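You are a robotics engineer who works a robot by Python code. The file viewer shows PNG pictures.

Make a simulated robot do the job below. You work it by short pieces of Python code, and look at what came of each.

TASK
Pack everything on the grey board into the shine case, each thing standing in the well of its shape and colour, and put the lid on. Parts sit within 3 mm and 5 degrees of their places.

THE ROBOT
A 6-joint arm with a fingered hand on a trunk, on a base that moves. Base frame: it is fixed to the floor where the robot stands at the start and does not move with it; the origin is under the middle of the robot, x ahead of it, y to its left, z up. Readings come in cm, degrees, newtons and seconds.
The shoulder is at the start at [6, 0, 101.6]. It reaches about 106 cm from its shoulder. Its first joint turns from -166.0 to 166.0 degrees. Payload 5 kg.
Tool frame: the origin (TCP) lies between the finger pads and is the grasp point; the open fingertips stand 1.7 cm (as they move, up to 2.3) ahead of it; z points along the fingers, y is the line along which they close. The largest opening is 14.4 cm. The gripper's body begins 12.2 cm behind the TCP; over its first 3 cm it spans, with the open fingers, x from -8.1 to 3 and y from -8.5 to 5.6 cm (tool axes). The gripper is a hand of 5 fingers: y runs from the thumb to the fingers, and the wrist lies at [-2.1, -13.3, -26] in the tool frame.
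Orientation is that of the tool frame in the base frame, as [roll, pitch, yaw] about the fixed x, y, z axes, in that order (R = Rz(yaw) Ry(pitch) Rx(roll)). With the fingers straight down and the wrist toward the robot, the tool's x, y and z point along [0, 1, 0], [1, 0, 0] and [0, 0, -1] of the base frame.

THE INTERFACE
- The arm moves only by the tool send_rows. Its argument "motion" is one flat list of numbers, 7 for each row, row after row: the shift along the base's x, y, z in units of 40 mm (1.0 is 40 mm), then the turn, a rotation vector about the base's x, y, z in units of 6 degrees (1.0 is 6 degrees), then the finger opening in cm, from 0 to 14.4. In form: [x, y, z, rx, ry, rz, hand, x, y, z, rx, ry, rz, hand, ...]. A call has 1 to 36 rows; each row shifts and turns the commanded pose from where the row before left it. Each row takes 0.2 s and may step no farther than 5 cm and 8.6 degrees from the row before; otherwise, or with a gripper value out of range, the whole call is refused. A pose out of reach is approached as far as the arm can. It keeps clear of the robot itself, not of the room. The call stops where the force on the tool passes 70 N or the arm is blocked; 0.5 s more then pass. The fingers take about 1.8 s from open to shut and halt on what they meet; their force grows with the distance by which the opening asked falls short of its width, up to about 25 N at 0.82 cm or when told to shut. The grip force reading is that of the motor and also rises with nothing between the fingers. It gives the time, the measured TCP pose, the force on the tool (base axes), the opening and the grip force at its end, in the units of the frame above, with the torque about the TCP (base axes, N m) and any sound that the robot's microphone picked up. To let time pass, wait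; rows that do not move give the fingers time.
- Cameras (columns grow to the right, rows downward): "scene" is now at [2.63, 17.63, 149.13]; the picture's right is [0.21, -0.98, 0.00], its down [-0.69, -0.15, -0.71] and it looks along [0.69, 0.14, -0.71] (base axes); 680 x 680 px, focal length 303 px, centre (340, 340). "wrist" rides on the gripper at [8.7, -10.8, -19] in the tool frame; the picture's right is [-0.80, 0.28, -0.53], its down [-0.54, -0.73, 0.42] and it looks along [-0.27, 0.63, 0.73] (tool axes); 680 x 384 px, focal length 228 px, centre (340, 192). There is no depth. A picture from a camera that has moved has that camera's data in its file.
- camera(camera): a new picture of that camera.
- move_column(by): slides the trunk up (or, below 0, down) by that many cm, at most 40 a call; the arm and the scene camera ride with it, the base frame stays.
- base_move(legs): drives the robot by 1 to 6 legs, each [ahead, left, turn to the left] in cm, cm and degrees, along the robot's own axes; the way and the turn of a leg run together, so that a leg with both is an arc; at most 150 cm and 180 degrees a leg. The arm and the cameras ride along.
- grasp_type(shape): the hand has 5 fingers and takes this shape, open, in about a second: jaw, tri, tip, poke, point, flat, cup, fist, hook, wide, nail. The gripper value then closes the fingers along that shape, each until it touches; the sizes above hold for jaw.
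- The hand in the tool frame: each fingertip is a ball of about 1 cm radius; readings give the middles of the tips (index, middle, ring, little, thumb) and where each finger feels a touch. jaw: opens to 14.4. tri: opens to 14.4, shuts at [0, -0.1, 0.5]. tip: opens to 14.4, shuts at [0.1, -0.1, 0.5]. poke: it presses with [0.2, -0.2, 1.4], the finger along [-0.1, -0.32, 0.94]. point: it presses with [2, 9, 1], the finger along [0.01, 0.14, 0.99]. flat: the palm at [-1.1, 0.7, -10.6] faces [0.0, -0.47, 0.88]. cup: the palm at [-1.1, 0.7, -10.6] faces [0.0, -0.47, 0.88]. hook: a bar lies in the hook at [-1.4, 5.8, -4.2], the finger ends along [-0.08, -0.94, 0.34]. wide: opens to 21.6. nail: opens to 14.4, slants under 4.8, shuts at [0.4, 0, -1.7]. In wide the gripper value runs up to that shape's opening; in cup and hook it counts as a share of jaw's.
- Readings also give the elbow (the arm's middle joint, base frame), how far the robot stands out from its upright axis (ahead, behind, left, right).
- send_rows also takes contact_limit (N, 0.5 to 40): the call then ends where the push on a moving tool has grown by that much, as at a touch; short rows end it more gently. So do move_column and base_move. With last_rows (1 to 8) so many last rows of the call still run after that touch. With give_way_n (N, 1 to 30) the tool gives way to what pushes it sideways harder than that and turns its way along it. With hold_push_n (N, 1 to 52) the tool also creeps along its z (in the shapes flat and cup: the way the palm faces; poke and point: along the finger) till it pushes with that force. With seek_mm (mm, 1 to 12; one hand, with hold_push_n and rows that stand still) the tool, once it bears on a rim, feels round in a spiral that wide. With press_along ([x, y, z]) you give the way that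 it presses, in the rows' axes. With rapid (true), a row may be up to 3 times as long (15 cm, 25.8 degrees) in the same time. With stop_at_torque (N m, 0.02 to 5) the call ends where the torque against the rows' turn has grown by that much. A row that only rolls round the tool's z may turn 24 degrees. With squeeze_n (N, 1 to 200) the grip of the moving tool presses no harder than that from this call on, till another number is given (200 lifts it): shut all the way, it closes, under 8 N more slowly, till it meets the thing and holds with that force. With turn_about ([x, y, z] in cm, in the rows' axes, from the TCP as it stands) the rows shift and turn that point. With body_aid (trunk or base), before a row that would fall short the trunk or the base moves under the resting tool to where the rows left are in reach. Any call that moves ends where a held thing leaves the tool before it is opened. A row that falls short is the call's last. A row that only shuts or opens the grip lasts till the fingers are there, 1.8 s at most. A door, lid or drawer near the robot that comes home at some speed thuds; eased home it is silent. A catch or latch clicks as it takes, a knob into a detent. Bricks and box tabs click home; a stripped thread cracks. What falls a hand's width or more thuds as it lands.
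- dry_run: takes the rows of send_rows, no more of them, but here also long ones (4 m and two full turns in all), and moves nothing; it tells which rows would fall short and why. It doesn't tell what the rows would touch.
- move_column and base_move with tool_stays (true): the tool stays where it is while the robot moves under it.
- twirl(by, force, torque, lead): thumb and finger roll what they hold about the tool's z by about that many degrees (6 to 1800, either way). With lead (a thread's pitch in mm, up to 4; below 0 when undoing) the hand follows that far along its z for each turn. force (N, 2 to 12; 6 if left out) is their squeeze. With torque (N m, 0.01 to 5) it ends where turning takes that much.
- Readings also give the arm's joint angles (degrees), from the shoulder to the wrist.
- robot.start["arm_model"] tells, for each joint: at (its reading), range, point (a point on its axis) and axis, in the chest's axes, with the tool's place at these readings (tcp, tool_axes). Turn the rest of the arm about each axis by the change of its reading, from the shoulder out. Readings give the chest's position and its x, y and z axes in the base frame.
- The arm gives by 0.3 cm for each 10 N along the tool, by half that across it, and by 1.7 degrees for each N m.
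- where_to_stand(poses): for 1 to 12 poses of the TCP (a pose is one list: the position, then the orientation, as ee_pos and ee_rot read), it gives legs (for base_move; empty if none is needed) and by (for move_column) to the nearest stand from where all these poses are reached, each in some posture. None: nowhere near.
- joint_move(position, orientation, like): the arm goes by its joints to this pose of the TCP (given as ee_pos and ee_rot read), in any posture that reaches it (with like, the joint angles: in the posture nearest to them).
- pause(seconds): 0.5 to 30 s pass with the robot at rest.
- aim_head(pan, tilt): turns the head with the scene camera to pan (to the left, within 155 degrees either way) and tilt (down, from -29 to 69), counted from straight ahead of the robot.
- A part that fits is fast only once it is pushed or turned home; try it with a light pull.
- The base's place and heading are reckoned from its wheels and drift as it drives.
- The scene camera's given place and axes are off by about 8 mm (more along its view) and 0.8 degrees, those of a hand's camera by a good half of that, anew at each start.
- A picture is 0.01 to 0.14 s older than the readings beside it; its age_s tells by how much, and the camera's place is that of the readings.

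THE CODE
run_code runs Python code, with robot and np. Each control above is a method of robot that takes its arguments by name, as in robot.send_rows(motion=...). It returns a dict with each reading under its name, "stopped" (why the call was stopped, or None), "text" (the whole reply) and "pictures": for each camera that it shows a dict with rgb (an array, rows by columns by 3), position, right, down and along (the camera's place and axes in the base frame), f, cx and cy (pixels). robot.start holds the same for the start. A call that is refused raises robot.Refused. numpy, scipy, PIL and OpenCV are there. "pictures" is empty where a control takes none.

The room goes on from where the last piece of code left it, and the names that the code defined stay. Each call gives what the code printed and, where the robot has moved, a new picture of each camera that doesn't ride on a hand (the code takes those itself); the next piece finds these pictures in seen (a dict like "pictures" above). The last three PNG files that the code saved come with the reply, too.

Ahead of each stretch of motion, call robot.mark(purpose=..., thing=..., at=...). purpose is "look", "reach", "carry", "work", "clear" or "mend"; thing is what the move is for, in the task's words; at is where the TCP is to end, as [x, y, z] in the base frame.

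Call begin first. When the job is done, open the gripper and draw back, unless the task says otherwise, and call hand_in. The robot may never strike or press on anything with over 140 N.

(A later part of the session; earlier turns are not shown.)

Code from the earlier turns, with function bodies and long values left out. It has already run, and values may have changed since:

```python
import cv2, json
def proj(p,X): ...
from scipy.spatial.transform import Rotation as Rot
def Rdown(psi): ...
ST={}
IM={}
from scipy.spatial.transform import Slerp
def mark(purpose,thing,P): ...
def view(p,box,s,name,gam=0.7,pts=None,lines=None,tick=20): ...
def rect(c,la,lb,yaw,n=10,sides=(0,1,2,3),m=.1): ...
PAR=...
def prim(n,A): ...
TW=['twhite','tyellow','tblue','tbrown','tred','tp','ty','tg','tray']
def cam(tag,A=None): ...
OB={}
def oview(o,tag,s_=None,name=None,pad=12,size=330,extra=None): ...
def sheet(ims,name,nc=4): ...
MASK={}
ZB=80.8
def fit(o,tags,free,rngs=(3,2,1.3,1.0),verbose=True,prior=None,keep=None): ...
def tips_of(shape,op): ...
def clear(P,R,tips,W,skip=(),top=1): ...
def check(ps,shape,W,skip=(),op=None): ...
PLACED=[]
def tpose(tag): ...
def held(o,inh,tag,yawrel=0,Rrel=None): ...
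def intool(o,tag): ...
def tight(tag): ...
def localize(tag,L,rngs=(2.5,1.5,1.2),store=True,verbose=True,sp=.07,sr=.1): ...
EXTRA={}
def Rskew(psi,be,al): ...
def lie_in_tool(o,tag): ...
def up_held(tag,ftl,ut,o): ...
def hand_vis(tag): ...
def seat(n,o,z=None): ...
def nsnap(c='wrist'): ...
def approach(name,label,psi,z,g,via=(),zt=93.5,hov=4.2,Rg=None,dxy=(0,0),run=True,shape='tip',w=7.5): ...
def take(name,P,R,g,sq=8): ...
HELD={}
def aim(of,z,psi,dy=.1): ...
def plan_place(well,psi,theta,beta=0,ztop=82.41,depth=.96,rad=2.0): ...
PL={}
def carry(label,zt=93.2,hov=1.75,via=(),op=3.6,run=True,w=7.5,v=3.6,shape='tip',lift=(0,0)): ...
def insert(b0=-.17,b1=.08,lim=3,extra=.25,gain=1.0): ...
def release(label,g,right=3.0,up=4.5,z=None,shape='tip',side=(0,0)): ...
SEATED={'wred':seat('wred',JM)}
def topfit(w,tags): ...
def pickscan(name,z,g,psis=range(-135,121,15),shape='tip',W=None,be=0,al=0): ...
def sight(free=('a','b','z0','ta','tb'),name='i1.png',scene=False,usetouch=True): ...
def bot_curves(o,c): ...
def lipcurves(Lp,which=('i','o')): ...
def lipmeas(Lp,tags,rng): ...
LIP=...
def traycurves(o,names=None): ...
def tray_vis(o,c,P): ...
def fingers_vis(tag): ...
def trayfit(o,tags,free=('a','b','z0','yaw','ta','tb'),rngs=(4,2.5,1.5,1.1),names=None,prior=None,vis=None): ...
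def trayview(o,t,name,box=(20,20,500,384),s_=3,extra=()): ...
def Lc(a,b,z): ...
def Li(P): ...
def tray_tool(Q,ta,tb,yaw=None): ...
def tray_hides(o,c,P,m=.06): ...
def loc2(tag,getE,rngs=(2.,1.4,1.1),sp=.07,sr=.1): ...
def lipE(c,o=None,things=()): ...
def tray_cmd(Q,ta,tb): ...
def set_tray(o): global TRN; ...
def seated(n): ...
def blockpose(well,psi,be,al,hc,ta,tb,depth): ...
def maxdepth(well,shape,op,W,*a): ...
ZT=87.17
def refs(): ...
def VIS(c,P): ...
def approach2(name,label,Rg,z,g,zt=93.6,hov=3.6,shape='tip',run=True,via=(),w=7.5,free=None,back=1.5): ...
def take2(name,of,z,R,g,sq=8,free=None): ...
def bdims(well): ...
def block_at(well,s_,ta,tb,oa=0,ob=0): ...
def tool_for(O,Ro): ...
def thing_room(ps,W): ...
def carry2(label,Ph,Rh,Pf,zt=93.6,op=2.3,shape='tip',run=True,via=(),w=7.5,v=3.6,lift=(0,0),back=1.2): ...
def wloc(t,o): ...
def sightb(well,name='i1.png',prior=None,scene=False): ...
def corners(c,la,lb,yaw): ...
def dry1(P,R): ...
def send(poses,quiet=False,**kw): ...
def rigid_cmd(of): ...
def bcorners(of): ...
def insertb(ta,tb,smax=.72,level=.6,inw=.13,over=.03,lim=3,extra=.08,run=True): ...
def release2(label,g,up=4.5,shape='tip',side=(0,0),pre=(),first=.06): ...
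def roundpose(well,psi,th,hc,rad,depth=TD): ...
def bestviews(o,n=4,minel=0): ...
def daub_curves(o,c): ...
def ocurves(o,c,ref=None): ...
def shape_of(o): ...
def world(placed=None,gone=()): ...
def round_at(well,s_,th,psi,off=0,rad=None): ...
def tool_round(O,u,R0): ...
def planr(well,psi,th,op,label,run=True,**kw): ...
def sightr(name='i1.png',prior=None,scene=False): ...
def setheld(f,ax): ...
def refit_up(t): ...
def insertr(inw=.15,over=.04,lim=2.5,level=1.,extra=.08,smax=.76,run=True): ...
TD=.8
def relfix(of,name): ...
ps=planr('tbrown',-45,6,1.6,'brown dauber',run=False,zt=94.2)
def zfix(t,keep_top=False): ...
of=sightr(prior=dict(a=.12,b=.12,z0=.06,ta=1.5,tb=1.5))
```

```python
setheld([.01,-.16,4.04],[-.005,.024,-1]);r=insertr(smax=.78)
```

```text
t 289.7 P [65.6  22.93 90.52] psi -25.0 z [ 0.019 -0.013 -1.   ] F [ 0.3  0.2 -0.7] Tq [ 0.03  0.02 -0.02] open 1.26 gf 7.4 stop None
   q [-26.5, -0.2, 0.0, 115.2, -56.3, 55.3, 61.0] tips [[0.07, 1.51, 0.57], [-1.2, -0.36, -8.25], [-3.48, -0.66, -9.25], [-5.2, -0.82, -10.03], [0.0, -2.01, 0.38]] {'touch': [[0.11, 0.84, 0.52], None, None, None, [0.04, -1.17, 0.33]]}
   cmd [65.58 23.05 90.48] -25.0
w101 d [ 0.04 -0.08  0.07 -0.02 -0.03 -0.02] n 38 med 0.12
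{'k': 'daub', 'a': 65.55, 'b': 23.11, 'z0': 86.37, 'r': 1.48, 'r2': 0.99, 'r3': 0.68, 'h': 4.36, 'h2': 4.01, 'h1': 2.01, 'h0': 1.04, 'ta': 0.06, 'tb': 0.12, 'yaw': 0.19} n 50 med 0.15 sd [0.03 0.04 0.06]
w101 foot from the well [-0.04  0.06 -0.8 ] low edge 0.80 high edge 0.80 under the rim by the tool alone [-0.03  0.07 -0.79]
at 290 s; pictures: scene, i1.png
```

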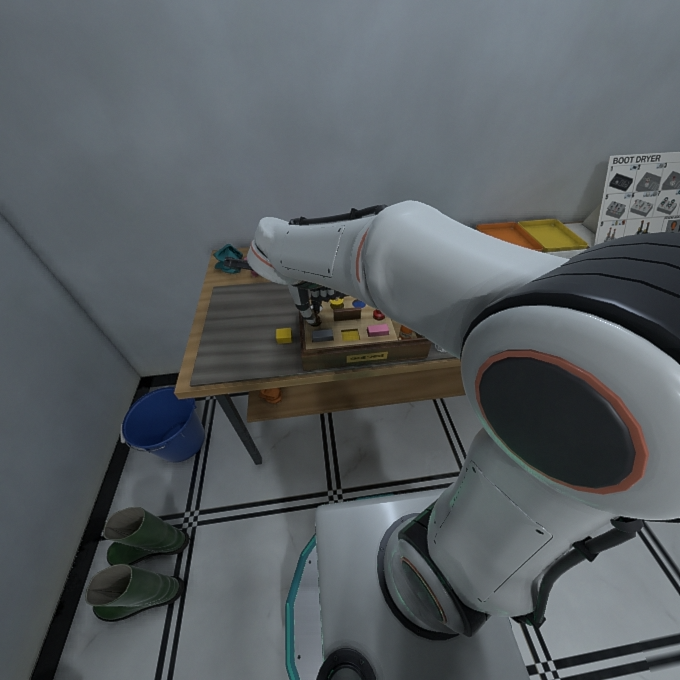

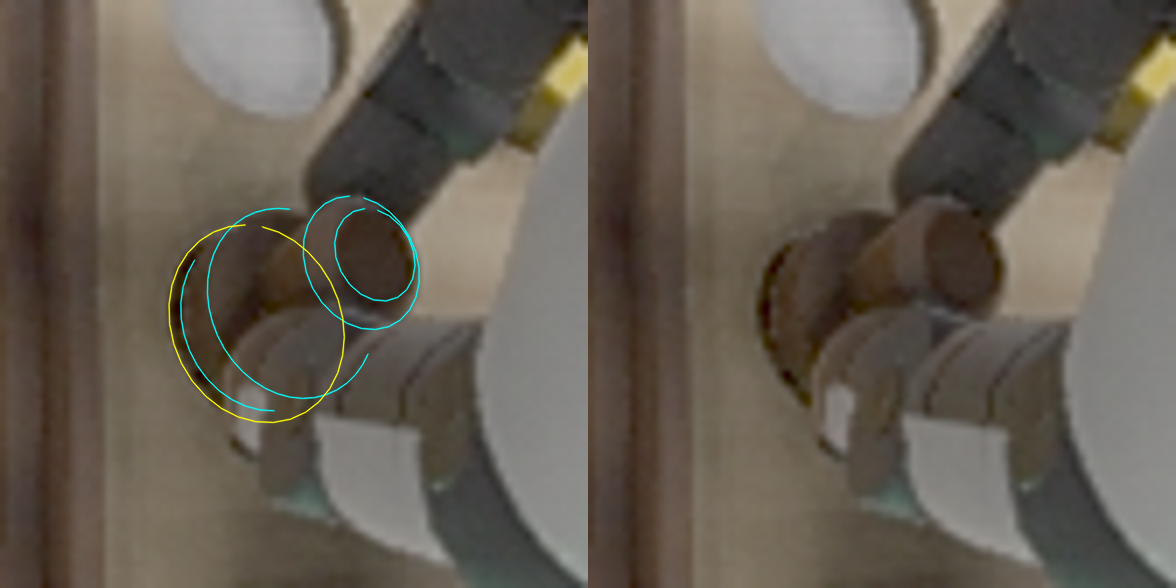

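```python
r=release2('brown dauber',2.9,up=3.9,side=(0,.6),first=0)
W=world();Wp=dict(W);Wp.pop('yellow')
for be in(10,14,18,22):
    Rg=Rskew(.45,be,-2);Pg=np.array([66.75,31.64,ZB+2.17])-Rg@[0,-.1,.48]
    print('pick',be,clear(Pg,Rg,tips_of('tip',4.6),Wp,top=3))
    for tb in(-6,-7,-8):
        P,R=blockpose('ty',.2,be,-2,2.17,2.5,tb,.6);print('   ',tb,maxdepth('ty','tip',3.75,W,.2,be,-2,2.17,2.5,tb),clear(P,R,tips_of('tip',3.75),W,top=4))
```

```text
[(1.1, 'tg', 'td')]
t 292.3 P [65.55 23.74 94.29] psi -25.0 z [ 0.018 -0.016 -1.   ] F [ 0.4  0.2 -0.1] Tq [-0.03 -0.01  0.02] open 2.95 gf 0.0 stop None
   q [-27.4, -1.6, 0.0, 111.1, -55.2, 60.9, 55.4] tips [[-0.07, 2.55, 0.62], [-1.16, -0.49, -6.71], [-3.47, -0.99, -7.81], [-5.22, -1.22, -8.78], [0.02, -2.59, 0.5]] {}
   cmd [65.57 23.67 94.35] -25.0
w102 d [ 0.1   0.04 -0.05  0.02 -0.04  0.03] n 40 med 0.10
{'k': 'daub', 'a': 65.57, 'b': 23.06, 'z0': 85.97, 'r': 1.48, 'r2': 0.99, 'r3': 0.68, 'h': 4.36, 'h2': 4.01, 'h1': 2.01, 'h0': 1.04, 'ta': 2.08, 'tb': 0.27, 'yaw': 0.2} n 47 med 0.11 sd [0.06 0.07 0.17 1.4  0.79]
seat should be [65.59 23.05 86.37]
pick 10 [(0.63, 'lip_left', 'f3p'), (0.92, 'board', 'td'), (1.3, 'tray', 'f3p')]
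    -6 (np.float64(0.6), (0.02, 'lip_front', 'td')) [(0.02, 'lip_front', 'td'), (0.07, 'trayh', 'f0m'), (0.28, 'tray', 'td'), (0.9, 'wall_front', 'td')]
    -7 (np.float64(0.56), (0.03, 'lip_front', 'td')) [(-0.01, 'lip_front', 'td'), (0.19, 'trayh', 'f0m'), (0.26, 'tray', 'td'), (0.87, 'wall_front', 'td')]
    -8 (np.float64(0.52), (0.03, 'lip_front', 'td')) [(-0.05, 'lip_front', 'td'), (0.23, 'tray', 'td'), (0.31, 'trayh', 'f0m'), (0.84, 'wall_front', 'td')]
pick 14 [(0.92, 'board', 'td'), (1.09, 'lip_left', 'f3p'), (1.68, 'wall_left', 'f3p')]
    -6 (np.float64(0.6), (0.02, 'lip_front', 'td')) [(0.02, 'lip_front', 'td'), (0.05, 'trayh', 'f0m'), (0.28, 'tray', 'td'), (0.9, 'wall_front', 'td')]
    -7 (np.float64(0.56), (0.03, 'lip_front', 'td')) [(-0.01, 'lip_front', 'td'), (0.17, 'trayh', 'f0m'), (0.26, 'tray', 'td'), (0.87, 'wall_front', 'td')]
    -8 (np.float64(0.52), (0.03, 'lip_front', 'td')) [(-0.04, 'lip_front', 'td'), (0.23, 'tray', 'td'), (0.29, 'trayh', 'f0m'), (0.84, 'wall_front', 'td')]
pick 18 [(0.92, 'board', 'td'), (1.56, 'lip_left', 'f3p'), (2.04, 'wall_left', 'f3p')]
    -6 (np.float64(0.6), (0.02, 'lip_front', 'td')) [(0.02, 'lip_front', 'td'), (0.03, 'trayh', 'f0m'), (0.28, 'tray', 'td'), (0.9, 'wall_front', 'td')]
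    -7 (np.float64(0.56), (0.03, 'lip_front', 'td')) [(-0.01, 'lip_front', 'td'), (0.14, 'trayh', 'f0m'), (0.26, 'tray', 'td'), (0.87, 'wall_front', 'td')]
    -8 (np.float64(0.56), (-0.0, 'lip_front', 'td')) [(-0.04, 'lip_front', 'td'), (0.23, 'tray', 'td'), (0.26, 'trayh', 'f0m'), (0.85, 'wall_front', 'td')]
pick 22 [(0.93, 'board', 'td'), (2.03, 'lip_left', 'f3p'), (2.43, 'wall_left', 'f3p')]
    -6 (np.float64(0.6), (0.0, 'trayh', 'f0m')) [(0.0, 'trayh', 'f0m'), (0.02, 'lip_front', 'td'), (0.29, 'tray', 'td'), (0.91, 'wall_front', 'td')]
    -7 (np.float64(0.56), (0.03, 'lip_front', 'td')) [(-0.01, 'lip_front', 'td'), (0.11, 'trayh', 'f0m'), (0.26, 'tray', 'td'), (0.88, 'wall_front', 'td')]
    -8 (np.float64(0.56), (-0.0, 'lip_front', 'td')) [(-0.04, 'lip_front', 'td'), (0.23, 'tray', 'td'), (0.23, 'trayh', 'f0m'), (0.85, 'wall_front', 'td')]
at 292 s; pictures: scene, i2.png
```

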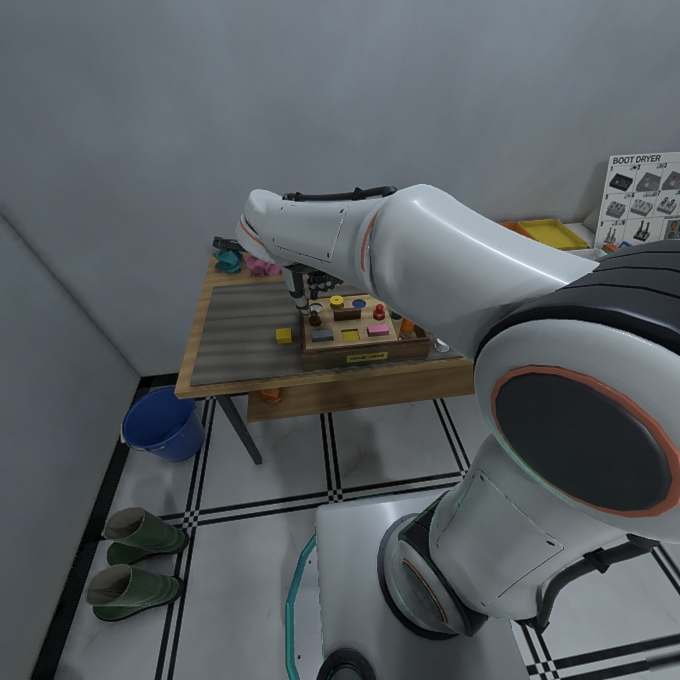

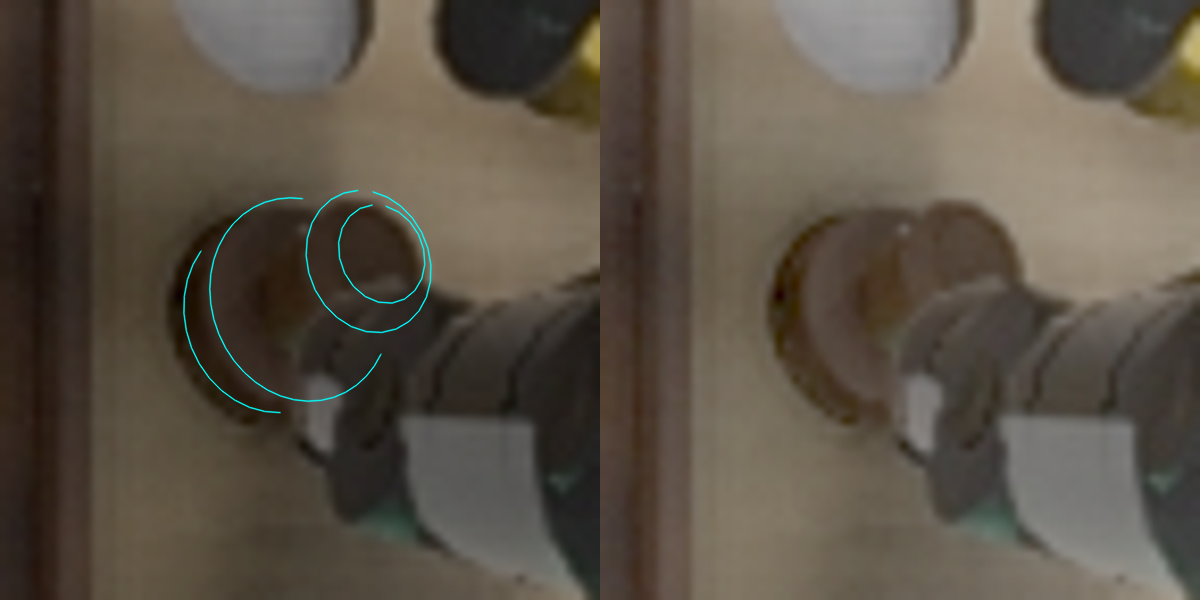

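```python
Rg=Rskew(.45,16,-2)
of=approach2('yellow','yellow block',Rg,83.45,4.7,zt=94.3,hov=3.6,via=[(np.array([65.9,26.5,94.4]),Slerp([0,1],Rot.from_matrix([ST['CR'],Rg]))(.35).as_matrix(),4.7)],back=.3)
of=relfix(of,'yellow')
```

```text
7 [(2.39, 'tbrownk', 'f0d'), (2.58, 'yellow', 'f0d'), (3.23, 'wall_left', 'f0d'), (4.74, 'lip_left', 'f0d')] ['every row is in reach'] [-37.  10. 109. -64.  54.  48.   0.] at grip [(0.71, 'yellow', 'f0d'), (0.94, 'board', 'td'), (1.26, 'lip_left', 'f3p')]
t 294.1 P [66.78 31.7  86.97] psi 0.6 z [ 0.035 -0.279 -0.96 ] F [-1.   0.   0.2] Tq [ 0.    0.   -0.02] open 4.53 gf 0.0 stop None
   q [-36.7, 10.4, 0.0, 108.6, -63.8, 54.1, 47.5] tips [[-0.01, 3.34, 0.6], [-1.12, -0.47, -6.71], [-3.47, -0.99, -7.81], [-5.22, -1.22, -8.78], [0.01, -3.52, 0.42]] {}
   cmd [66.76 31.66 87.03] 0.5
{'k': 'rbox', 'a': 66.67, 'b': 31.66, 'lb': 3.93, 'la': 3.56, 'yaw': 1.04, 'h': 2.4, 'z0': 80.8, 'rho': 0.25, 'ins': 0.0} n 47 med 0.07 sd [0.01 0.01 0.53]
w103 moved by [-0.08  0.02  0.59] tool-cmd [-0.1   0.23 -0.06]
thing at 66.74 31.55 tool-cmd [-0.03  0.12 -0.06]
at 294 s; pictures: scene, i1.png
```

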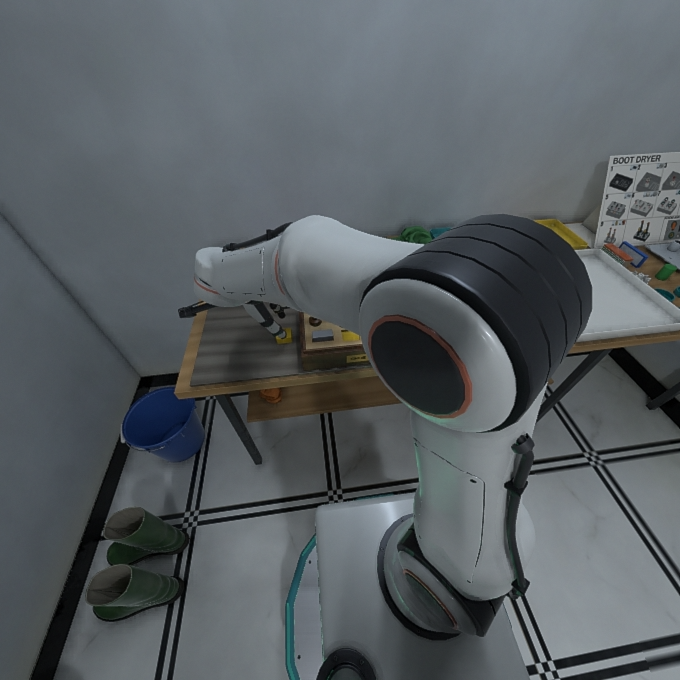

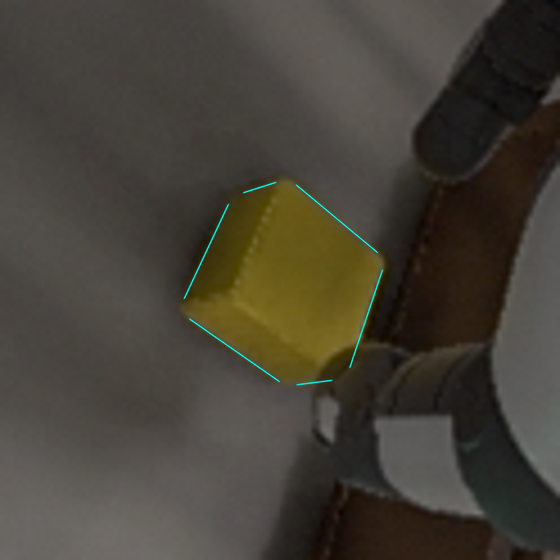

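```python
of['b']=31.62
o2=take2('yellow',of,83.47,Rg,4.6,7);zfix(list(IM)[-1])
for tb in(-6,-7,-8):
    for s_ in(.55,.65,.75):
        Pf,Rf=tool_for(*block_at('ty',s_,2.5,tb));print(tb,s_,clear(Pf,Rf,tips_of('tip',3.25),world(),top=2),clear(Pf,Rf,tips_of('tip',3.7),world(),top=2))
```

```text
t 296.6 P [66.76 31.7  83.45] psi 0.6 z [ 0.037 -0.279 -0.96 ] F [0.2 0.4 0.5] Tq [ 0.01 -0.01  0.  ] open 2.9 gf 6.9 stop None
   q [-36.5, 12.9, 0.0, 110.9, -66.5, 50.4, 53.8] tips [[-0.01, 2.57, 0.64], [-1.12, -0.49, -7.37], [-3.47, -1.02, -8.41], [-5.08, -0.99, -9.29], [0.04, -2.58, 0.45]] {'touch': [[-0.02, 1.9, 0.62], None, None, None, [0.05, -1.67, 0.51]]}
   cmd [66.79 31.69 83.46] 0.5
{'k': 'rbox', 'a': 66.93, 'b': 31.6, 'lb': 3.93, 'la': 3.56, 'yaw': 0.63, 'h': 2.4, 'z0': 80.8, 'rho': 0.25, 'ins': 0.0} n 40 med 0.08 sd [0.01 0.01 0.55]
w104 in hand [0.64 0.04 2.61] [16.1  1.9  0.4]
touch middle [0.02 0.12 0.56] width 3.57
{'k': 'rbox', 'a': 66.91, 'b': 31.61, 'lb': 3.93, 'la': 3.56, 'yaw': 0.57, 'h': 2.4, 'z0': 80.8, 'rho': 0.25, 'ins': 0.0} n 40 med 0.06 sd [0.01 0.01 0.54]
z 83.46 in hand [0.65 0.02 2.59] [-0.277  0.034 -0.96 ]
-6 0.55 [(0.13, 'lip_front', 'td'), (0.38, 'tray', 'td')] [(0.05, 'lip_front', 'td'), (0.24, 'trayh', 'f0m')]
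-6 0.65 [(0.03, 'lip_front', 'td'), (0.28, 'tray', 'td')] [(-0.05, 'lip_front', 'td'), (0.2, 'trayh', 'f0m')]
-6 0.75 [(-0.06, 'lip_front', 'td'), (0.18, 'tray', 'td')] [(-0.15, 'lip_front', 'td'), (0.14, 'tray', 'td')]
-7 0.55 [(0.1, 'lip_front', 'td'), (0.35, 'tray', 'td')] [(0.02, 'lip_front', 'td'), (0.32, 'tray', 'td')]
-7 0.65 [(0.0, 'lip_front', 'td'), (0.25, 'tray', 'td')] [(-0.08, 'lip_front', 'td'), (0.22, 'tray', 'td')]
-7 0.75 [(-0.09, 'lip_front', 'td'), (0.15, 'tray', 'td')] [(-0.18, 'lip_front', 'td'), (0.12, 'tray', 'td')]
-8 0.55 [(0.06, 'lip_front', 'td'), (0.33, 'tray', 'td')] [(-0.01, 'lip_front', 'td'), (0.29, 'tray', 'td')]
-8 0.65 [(-0.03, 'lip_front', 'td'), (0.23, 'tray', 'td')] [(-0.11, 'lip_front', 'td'), (0.19, 'tray', 'td')]
-8 0.75 [(-0.12, 'lip_front', 'td'), (0.13, 'tray', 'td')] [(-0.21, 'lip_front', 'td'), (0.09, 'tray', 'td')]
at 297 s; pictures: scene, i2.png
```

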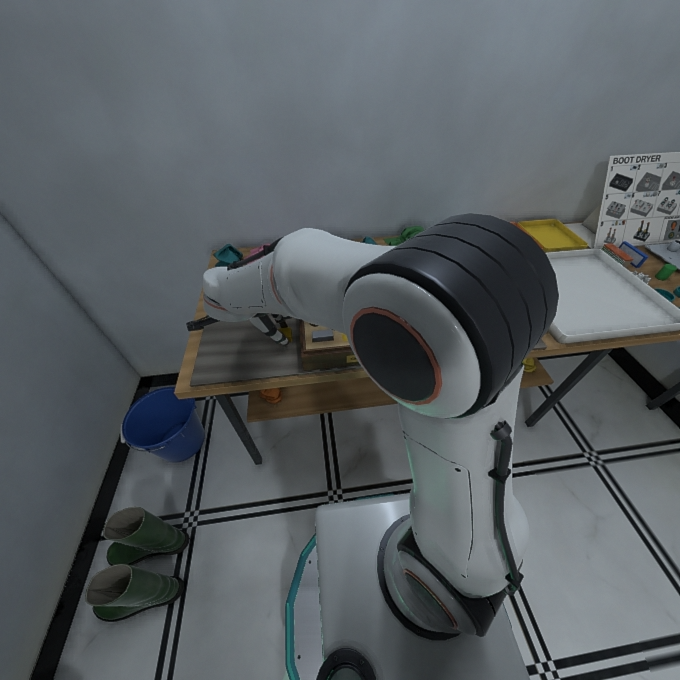

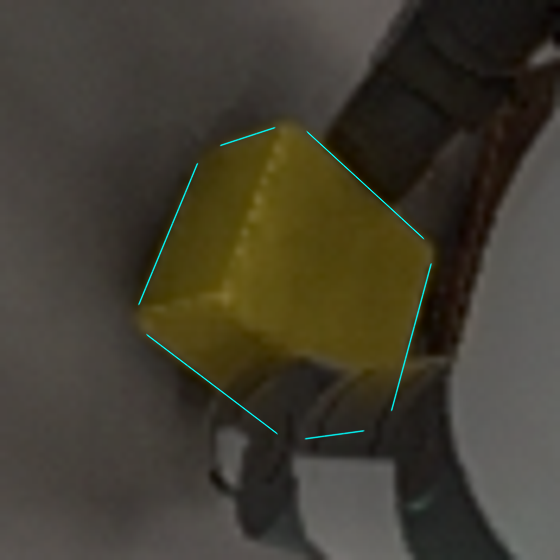

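```python
def wloc(t,o):
    PAR['d_'+t]=np.zeros(6);oh=held(o,HELD['f'],t,Rrel=HELD['R'])
    EXTRA['wj']=('cyl',oh['a'],oh['b'],oh['r']+.35,oh['z0']-.2,oh['z0']+o['h']+.3) if 'r' in o else ('box',oh['a'],oh['b'],o['la']+.6,o['lb']+.6,oh['yaw'],oh['z0']-.3,oh['z0']+o['h']+.4)
    MASK[t]=tight(t)
    def getE(c):
        out=[(P,Tn,VIS(c,P)) for P,Tn in (prim(n,PAR) for n in refs())]
        # the rims of filled wells, the tray's free edge and the lip's outer edges
        for n in TW:
            if n in PLACED and n in('tred','tbrown','twhite','tyellow','tblue'):
                P,Tn=prim(n,PAR);d=c['position'][:2]-PAR[n][:2];v=((P[:,:2]-PAR[n][:2])@d/np.linalg.norm(d)>PAR[n][2]*.6);out.append((P,Tn,v&VIS(c,P)))
        P,Tn=rect([*PAR['tray'][:2],ZT],*PAR['tray'][2:],PAR['tyaw'][0],n=24,sides=(1,));out.append((P,Tn,VIS(c,P)))
        for n,(P,Tn) in lipcurves(LIP).items():
            if n in('oback','oleft','ofront'): out.append((P[::2],Tn[::2],VIS(c,P[::2]+[0,0,.1])))
        return out
    loc2(t,getE,rngs=(2.5,1.6,1.2),sp=.1,sr=.15);EXTRA.clear();return held(o,HELD['f'],t,Rrel=HELD['R'])
Ph,Rh=tool_for(*block_at('ty',-.6,2.5,-5.7,.14,.14));Pf,Rf=tool_for(*block_at('ty',.64,2.5,-5.7))
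r=carry2('yellow block',Ph,Rh,Pf,op=3.1,zt=94.7,lift=(0,.4));of=sightb('ty',prior=dict(a=.15,b=.15,z0=.05,ta=2.,tb=1.,yaw=1.))
```

```text
11 [(0.97, 'trayh', 'f0m'), (1.84, 'board', 'f0d'), (2.38, 'tbrownk', 'f0d'), (3.41, 'wall_left', 'f0d'), (5.32, 'lip_left', 'f0d')] thing (1.32, 'tbrownk') ['every row is in reach'] [-21. -18. 135. -61.  39.  43.   0.]
t 299.9 P [59.97 14.99 90.65] psi 0.0 z [ 0.128 -0.232 -0.964] F [ 0.5 -0.1  0.9] Tq [-0.01  0.03 -0.02] open 2.87 gf 7.2 stop None
   q [-20.3, -17.7, 0.0, 134.5, -60.0, 38.4, 42.8] tips [[-0.01, 2.57, 0.64], [-1.17, -0.26, -8.35], [-3.59, -0.63, -9.33], [-5.17, -0.77, -9.97], [0.04, -2.58, 0.45]] {'touch': [[-0.07, 1.9, 0.58], None, None, None, [0.05, -1.68, 0.48]]}
   cmd [59.9  14.97 90.67] -0.1
w105 d [ 0.05  0.01 -0.11 -0.02  0.05  0.08] n 79 med 0.15 [(23, -0.1), (5, -0.11), (3, 0.04), (7, -0.16), (10, -0.21), (3, -0.41), (17, -0.16), (11, -0.16)]
{'k': 'rbox', 'a': 60.4, 'b': 15.07, 'lb': 3.93, 'la': 3.56, 'yaw': -0.14, 'h': 2.4, 'z0': 88.0, 'rho': 0.25, 'ins': 0.0, 'ta': 3.4, 'tb': -5.51} n 43 med 0.07 sd [0.04 0.04 0.04 0.63 0.91 0.82]
w105 in hand [0.66 0.03 2.59] was [0.65 0.02 2.59] touch dy 0.01 turn in hand [0.2 0.6 0.4] tool-cmd [ 0.13  0.06 -0.03]
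from the well [0.29 0.24 0.83] {'yaw': -0.1, 'ta': 3.4, 'tb': -5.5}
at 300 s; pictures: scene, i1.png
```

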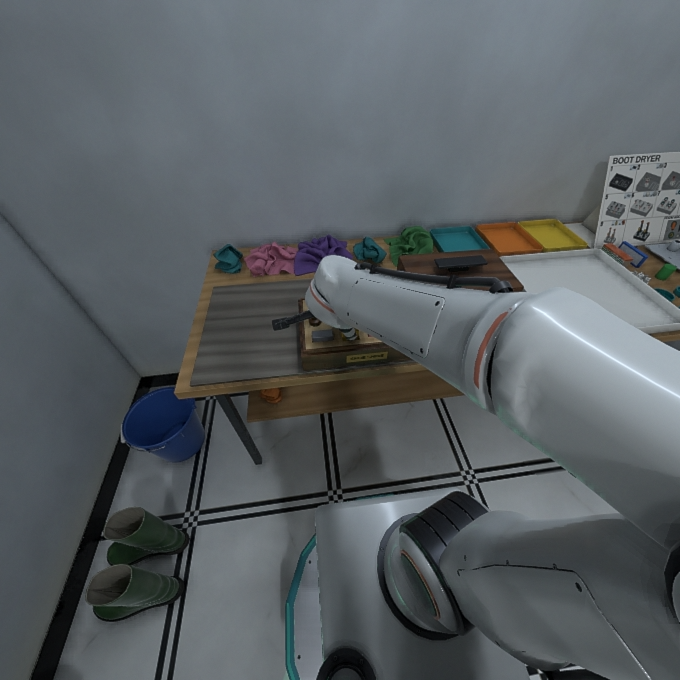

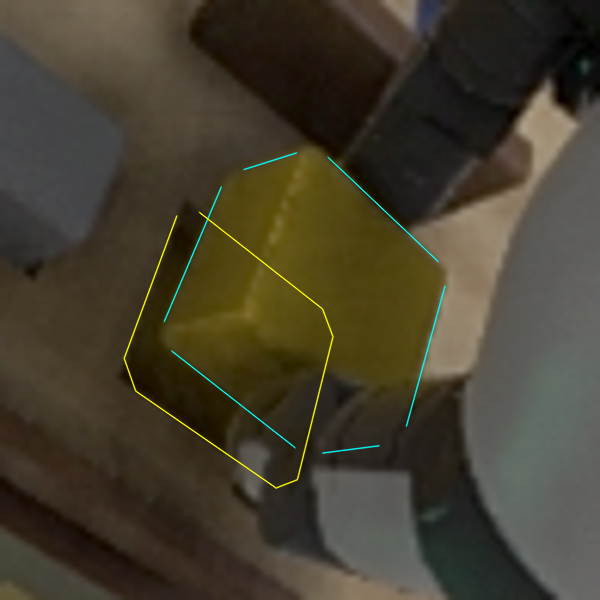

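```python
r=insertb(2.5,-5.7,smax=.66,level=.15,extra=.06)
```

```text
t 302.8 P [59.69 14.77 89.57] psi 0.6 z [ 0.123 -0.253 -0.96 ] F [ 0.9 -0.4  1.2] Tq [0.05 0.03 0.02] open 2.87 gf 7.4 stop stopped in row 12: the force on the tool changed by as much as was asked; the commanded pose now lies on the row's line, as far along as the tool got
   q [-20.8, -16.9, 0.0, 135.4, -62.2, 38.3, 44.5] tips [[-0.01, 2.57, 0.64], [-1.17, -0.26, -8.35], [-3.59, -0.63, -9.33], [-5.17, -0.77, -9.97], [-0.06, -2.54, 0.52]] {'touch': [[0.0, 1.83, 0.7], None, None, None, [0.0, -1.97, 0.62]]}
   cmd [59.6  14.76 89.56] 0.3
w106 d [ 0.01  0.06 -0.07 -0.   -0.    0.07] n 65 med 0.18 [(21, -0.12), (7, -0.18), (10, -0.23), (4, 0.0), (14, -0.08), (9, -0.19)]
{'k': 'rbox', 'a': 60.09, 'b': 14.82, 'lb': 3.93, 'la': 3.56, 'yaw': 0.57, 'h': 2.4, 'z0': 86.85, 'rho': 0.25, 'ins': 0.0, 'ta': 1.87, 'tb': -4.92} n 28 med 0.08 sd [0.06 0.06 0.06 0.77 0.93 0.88]
w106 {'BL': array([ 1.75,  2.  , -0.1 ]), 'FL': array([-1.83,  1.98, -0.41]), 'BR': array([ 1.78, -2.01, -0.23]), 'FR': array([-1.8 , -2.03, -0.54])}
at 303 s; pictures: scene, i1.png
```

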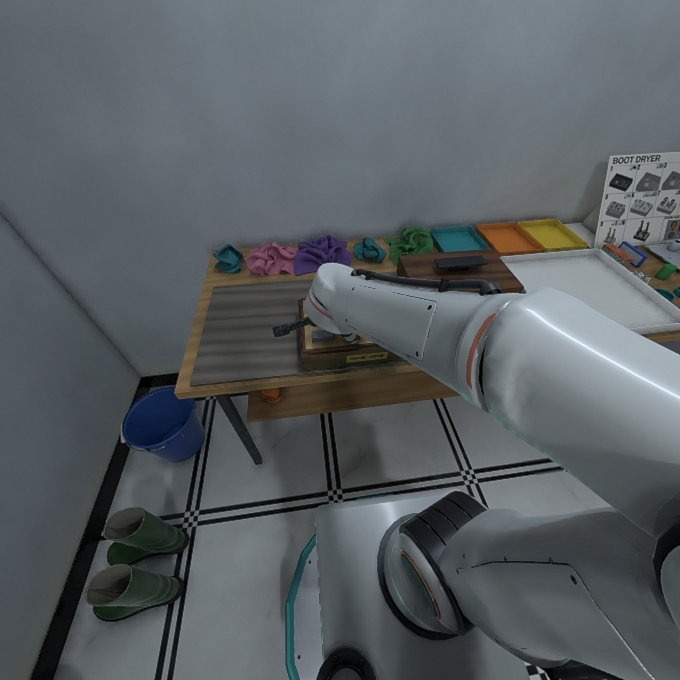

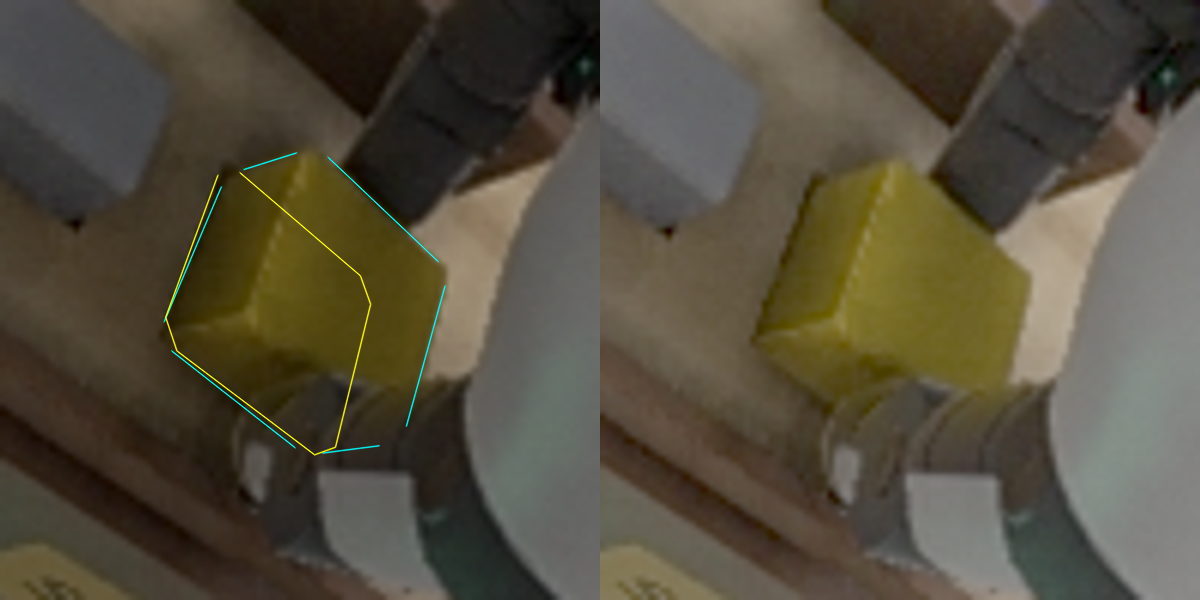

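```python
_loc=localize
def release2(label,g,up=4.5,shape='tip',side=(0,0),pre=(),first=.06,Rend=None):
    C,R=(pre[-1][0].copy(),pre[-1][1].copy()) if pre else (ST['C'].copy(),ST['CR'].copy());mark('clear',label,C+[side[0],side[1],up])
    ps=list(pre)+[(C+[0,0,first],R,g),(C+[0,0,.22],R,g),(C+[0,0,.65],R,g),(C+[0,0,1.5],R,g)]
    sl=Slerp([0,1],Rot.from_matrix([R,R if Rend is None else Rend]))
    for t,k in((.62,.2),(.88,.65),(1,1)): ps.append((C+[side[0]*t*t,side[1]*t*t,up*t],sl(k).as_matrix(),g))
    print(check(ps[-7:],shape,world(),op=g)[:3]);r=send(ps)
    w=PL['well'];PLACED.append(w);t=nsnap();f0=HELD['f'].copy();HELD['f']=np.array([0,0,-40.]);wloc(t,HELD['o']);HELD['f']=f0
    os_=dict(HELD['o'],a=float(PAR[w][0]),b=float(PAR[w][1]),z0=ZT-TD,ta=0.,tb=0.,yaw=float(PAR['tyaw'][0]));SEATED[w]=os_
    of=fit(os_,[t],['a','b','z0','ta','tb']+(['yaw'] if os_['k']=='rbox' else []),rngs=(2,1.4,1.),prior=dict(a=.08,b=.08,z0=.2,ta=3,tb=3,yaw=2),keep=lambda c,P:fingers_vis(t)(c,P)&(P[:,2]>ZT+.1));print('seat should be',np.round([os_['a'],os_['b'],os_['z0']],2))
    im=oview(os_,t,size=600,pad=22);c=cam(t);L=np.concatenate([proj(c,l[0]) for l in ocurves(os_,c)]);m=(L.min(0)+L.max(0))/2;h=int((L.max(0)-L.min(0)).max()/2+22)
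    sheet([im,cv2.resize(view(c,(int(m[0])-h,int(m[1])-h,int(m[0])+h,int(m[1])+h),600/(2*h),None,gam=.5,tick=0),(600,600))],'i2.png',2);return r
r=release2('yellow block',3.7,up=5.0,side=(0,-.4),first=.05,Rend=Rskew(0,8,-3))
```

```text
[(0.1, 'lip_front', 'td'), (0.7, 'trayh', 'f0m')]
t 305.3 P [59.65 14.35 94.42] psi 0.1 z [ 0.038 -0.146 -0.989] F [ 0.2 -0.5  0.8] Tq [-0.   -0.01 -0.02] open 3.94 gf 0.1 stop None
   q [-14.2, -18.8, 0.0, 127.3, -37.4, 43.4, 16.4] tips [[0.1, 2.97, 0.47], [-1.21, -0.64, -6.86], [-3.49, -1.08, -8.04], [-5.27, -1.28, -8.91], [0.01, -2.99, 0.42]] {}
   cmd [59.61 14.36 94.52] 0.0
w107 d [-0.02 -0.05 -0.01  0.03 -0.04 -0.07] n 102 med 0.10 [(26, -0.02), (12, -0.07), (10, -0.19), (9, -0.08), (9, -0.06), (9, -0.01), (16, 0.02), (11, -0.06)]
{'k': 'rbox', 'a': 60.13, 'b': 14.72, 'lb': 3.93, 'la': 3.56, 'yaw': 0.66, 'h': 2.4, 'z0': 86.38, 'rho': 0.25, 'ins': 0.0, 'ta': 0.37, 'tb': 0.68} n 28 med 0.15 sd [0.07 0.09 0.13 2.32 2.58 1.4 ]
seat should be [60.11 14.84 86.37]
at 305 s; pictures: scene, i2.png
```

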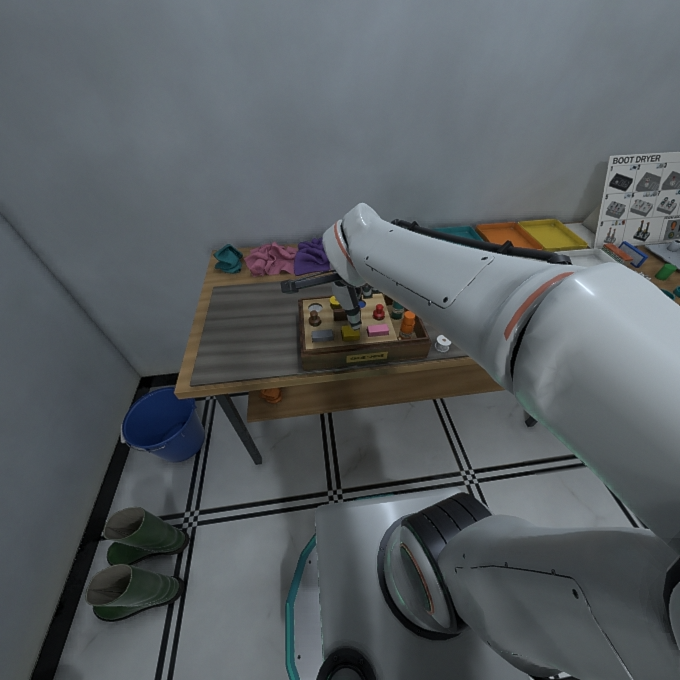

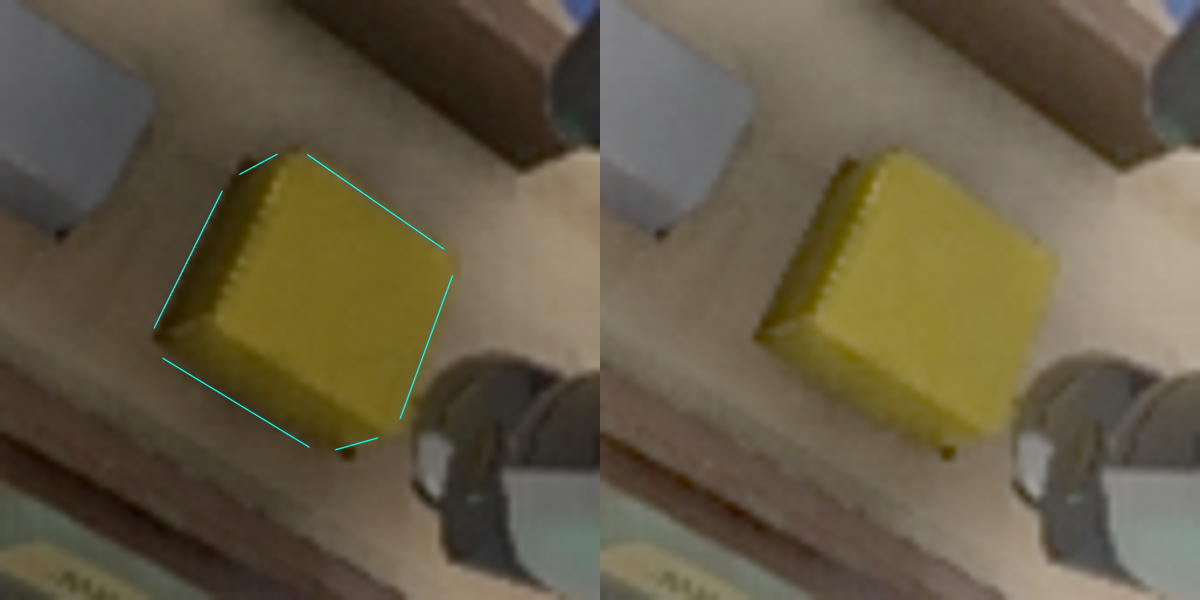

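```python
OB['swhite'].update(r=1.8,h=2.8,z0=ZB,ta=0.,tb=0.,yaw=0.)
of=approach2('swhite','white spool',Rdown(-10),83.7,4.8,zt=95.3,hov=4.0,back=.5);of=relfix(of,'swhite')
```

```text
10 [(1.72, 'worange', 'f0d'), (2.66, 'swhite', 'f0d'), (3.12, 'tredk', 'f0d'), (3.22, 'trayh', 'f0d'), (3.6, 'wall_front', 'td')] ['every row is in reach'] [ 29. -10. 129.  16.  32. -45.   0.] at grip [(0.71, 'swhite', 'f0d'), (1.05, 'board', 'f0d'), (3.13, 'wall_front', 'tp')]
t 307.8 P [58.67 -9.32 87.7 ] psi -10.0 z [-0.009 -0.002 -1.   ] F [-0.3 -0.  -0.5] Tq [ 0.01 -0.02  0.03] open 4.8 gf 0.0 stop None
   q [28.5, -9.7, 0.0, 128.4, 15.0, 32.7, -44.3] tips [[-0.02, 3.4, 0.61], [-1.18, -0.58, -6.65], [-3.47, -0.99, -7.79], [-5.13, -1.12, -8.71], [0.05, -3.51, 0.41]] {}
   cmd [58.6  -9.26 87.7 ] -10.0
{'k': 'spool', 'a': 58.47, 'b': -9.32, 'r': 1.8, 'h': 2.8, 'z0': 80.8, 'ta': 0.0, 'tb': 0.0, 'yaw': 0.0} n 53 med 0.16 sd [0.01 0.01]
w108 moved by [-0.1  -0.07] tool-cmd [ 0.07 -0.07  0.02]
thing at 58.48 -9.26 tool-cmd [ 0.07 -0.02  0.02]
at 308 s; pictures: scene, i1.png
```

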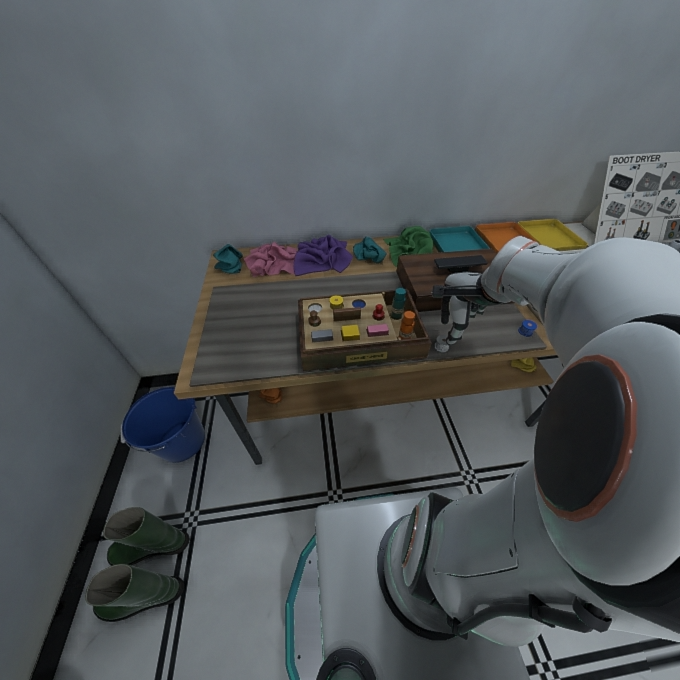

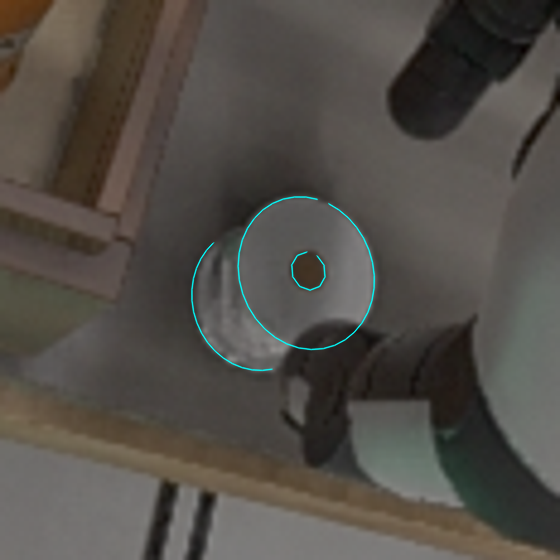

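```python
o2=take2('swhite',of,83.68,Rdown(-10),4.7,7);zfix(list(IM)[-1],True)
ps=planr('twhite',-46,5,3.1,'white spool',run=False,zt=95.8);print(np.array([p for p,R,g in ps]).round(1))
```

```text
t 310.5 P [58.57 -9.19 83.68] psi -10.0 z [-0.01  -0.004 -1.   ] F [-0.6  0.5 -0.2] Tq [-0.02 -0.03  0.01] open 3.22 gf 6.8 stop None
   q [28.5, -6.6, 0.0, 131.6, 22.5, 26.0, -49.0] tips [[0.11, 2.49, 0.57], [-1.22, -0.62, -7.5], [-3.53, -0.98, -8.47], [-5.1, -1.12, -9.32], [-0.01, -2.7, 0.4]] {'touch': [[0.12, 1.68, 0.62], None, None, None, [-0.02, -1.78, 0.41]]}
   cmd [58.55 -9.23 83.68] -10.0
{'k': 'spool', 'a': 58.59, 'b': -9.21, 'r': 1.8, 'h': 2.8, 'z0': 80.8, 'ta': 0.0, 'tb': 0.0, 'yaw': 0.0} n 46 med 0.12 sd [0.01 0.01]
w109 in hand [-0.02 -0.    2.91] [ 0.3 -0.5  9.8]
touch middle [ 0.05 -0.05  0.52] width 3.46
{'k': 'spool', 'a': 58.58, 'b': -9.19, 'r': 1.8, 'h': 2.8, 'z0': 80.8, 'ta': 0.0, 'tb': 0.0, 'yaw': 0.0} n 39 med 0.12 sd [0.01 0.01]
z 83.69 in hand [-0.   -0.02  2.89] [-0.006 -0.008 -1.   ]
at the end [(0.13, 'tray', 'f0d'), (0.74, 'lip_back', 'f0d'), (1.2, 'lip_left', 'td')] upright, open [(0.21, 'tray', 'f0d'), (0.65, 'lip_left', 'td'), (0.67, 'lip_back', 'f0d')]
15 [(1.53, 'tray', 'f0d'), (1.81, 'tyellow', 'f0d'), (2.01, 'board', 'f0d'), (2.18, 'tbrownk', 'td'), (3.08, 'worange', 'td')] thing (1.63, 'lip_left') ['every row is in reach'] [-24.  15.  95. -54.  74.  62.   0.]
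[[58.5 -9.2 85.7]
 [58.5 -9.2 89.3]
 [58.5 -9.2 92.8]
 [58.9 -8.3 95.5]
 [60.1 -5.3 95.8]
 [61.4 -2.  95.8]
 [62.8  1.4 95.8]
 [64.1  4.7 95.8]
 [65.4  8.1 95.8]
 [66.8 11.4 95.8]
 [68.1 14.8 95.8]
 [69.4 18.1 95.8]
 [70.6 21.2 95.4]
 [71.2 22.5 92.4]
 [71.2 22.6 90.8]]
at 311 s; pictures: scene, i2.png
```

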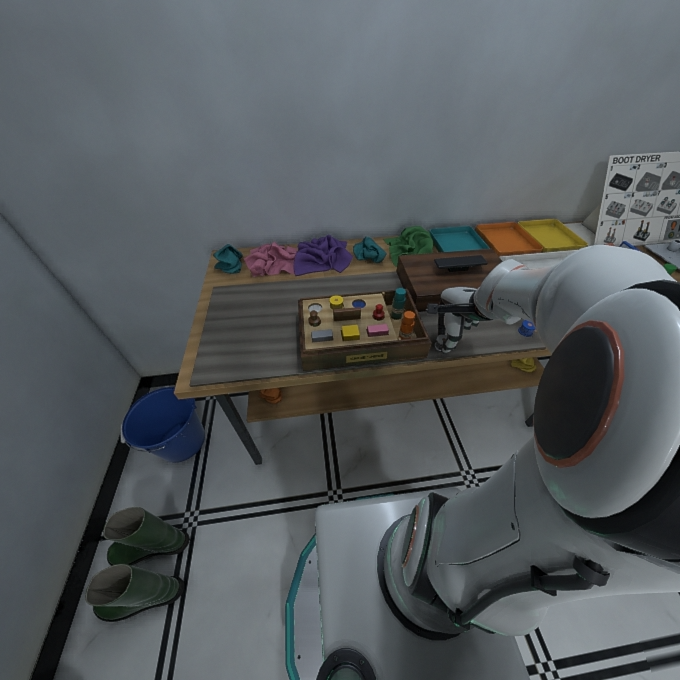

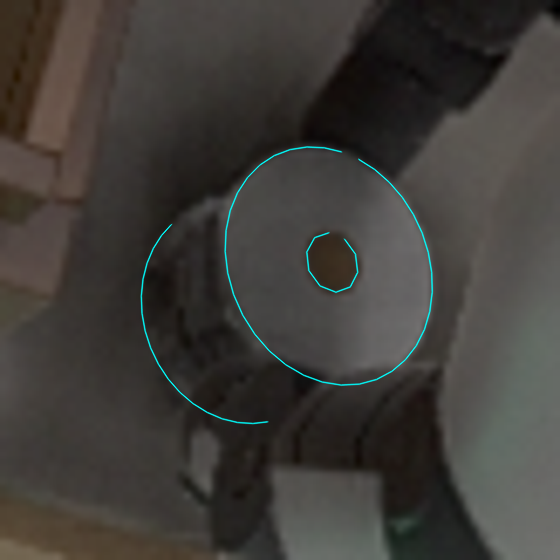

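```python
r=planr('twhite',-46,5,3.1,'white spool',zt=95.8);of=sightr(prior=dict(a=.12,b=.12,z0=.06,ta=1.5,tb=1.5))
```

```text
at the end [(0.13, 'tray', 'f0d'), (0.74, 'lip_back', 'f0d'), (1.2, 'lip_left', 'td')] upright, open [(0.21, 'tray', 'f0d'), (0.65, 'lip_left', 'td'), (0.67, 'lip_back', 'f0d')]
15 [(1.53, 'tray', 'f0d'), (1.81, 'tyellow', 'f0d'), (2.01, 'board', 'f0d'), (2.18, 'tbrownk', 'td'), (3.08, 'worange', 'td')] thing (1.63, 'lip_left') ['every row is in reach'] [-24.  15.  95. -54.  74.  62.   0.]
t 314.7 P [71.33 22.44 90.73] psi -45.5 z [-0.071  0.07  -0.995] F [-0.3  0.2  0.6] Tq [0.   0.01 0.02] open 3.16 gf 7.4 stop None
   q [-23.0, 14.2, 0.0, 95.2, -53.6, 73.6, 61.6] tips [[0.11, 2.49, 0.57], [-1.18, -0.31, -8.29], [-3.61, -0.57, -9.26], [-5.17, -0.72, -10.07], [-0.01, -2.7, 0.4]] {'touch': [[0.08, 1.7, 0.59], None, None, None, [0.02, -1.84, 0.41]]}
   cmd [71.23 22.53 90.78] -45.9
w110 d [ 0.09  0.1  -0.04  0.02 -0.01 -0.01] n 35 med 0.12 [(9, -0.21), (4, -0.03), (13, -0.01), (9, -0.11)]
{'k': 'spool', 'a': 71.09, 'b': 22.65, 'r': 1.8, 'h': 2.8, 'z0': 87.83, 'ta': 2.42, 'tb': 4.2, 'yaw': -35.83} n 52 med 0.15 sd [0.03 0.05 0.07 1.   0.76]
w110 in hand [-0.04 -0.04  2.84] was [-0.   -0.02  2.89] touch dy 0.02 axis [ 0.023 -0.019 -1.   ] tool-cmd [ 0.12 -0.08 -0.13]
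from the well [ 0.02 -0.01  0.66] {'ta': 2.4, 'tb': 4.2}
at 315 s; pictures: scene, i1.png
```

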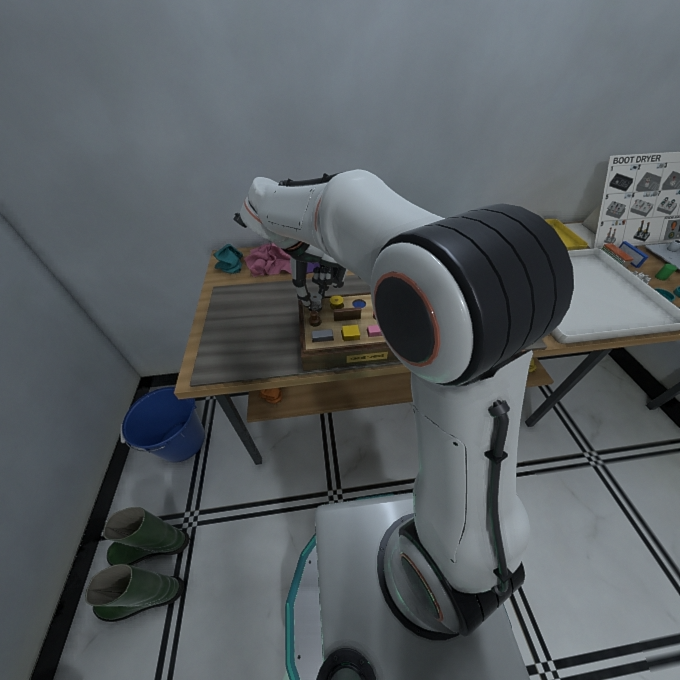

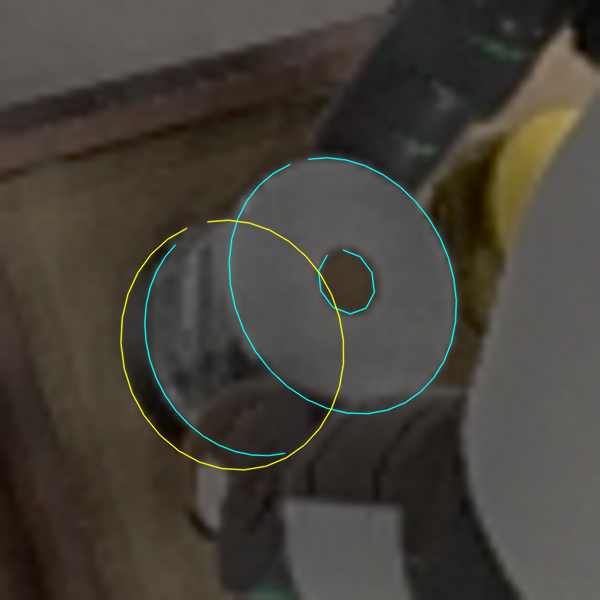

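```python
setheld([-.02,-.04,2.86],[.01,-.013,-1]);r=insertr(smax=.76)
```

```text
t 317.6 P [70.99 22.71 89.34] psi -45.6 z [-0.007  0.01  -1.   ] F [ 1.1 -0.1 -0.3] Tq [-0.    0.03  0.  ] open 3.16 gf 7.1 stop None
   q [-25.8, 13.7, 0.0, 99.3, -59.9, 71.5, 70.1] tips [[0.11, 2.49, 0.57], [-1.18, -0.31, -8.29], [-3.61, -0.57, -9.26], [-5.17, -0.72, -10.07], [-0.01, -2.7, 0.4]] {'touch': [[0.09, 1.72, 0.65], None, None, None, [0.02, -1.79, 0.4]]}
   cmd [71.   22.69 89.31] -45.8
w111 d [ 0.01  0.06 -0.04  0.01 -0.01 -0.01] n 31 med 0.10 [(7, -0.19), (4, 0.13), (12, -0.01), (8, -0.12)]
{'k': 'spool', 'a': 70.96, 'b': 22.72, 'r': 1.8, 'h': 2.8, 'z0': 86.46, 'ta': -0.39, 'tb': 0.44, 'yaw': -36.1} n 40 med 0.11 sd [0.01 0.05 0.06]
w111 foot from the well [-0.12  0.06 -0.71] low edge 0.72 high edge 0.69 under the rim by the tool alone [-0.12  0.04 -0.72]
at 318 s; pictures: scene, i1.png
```

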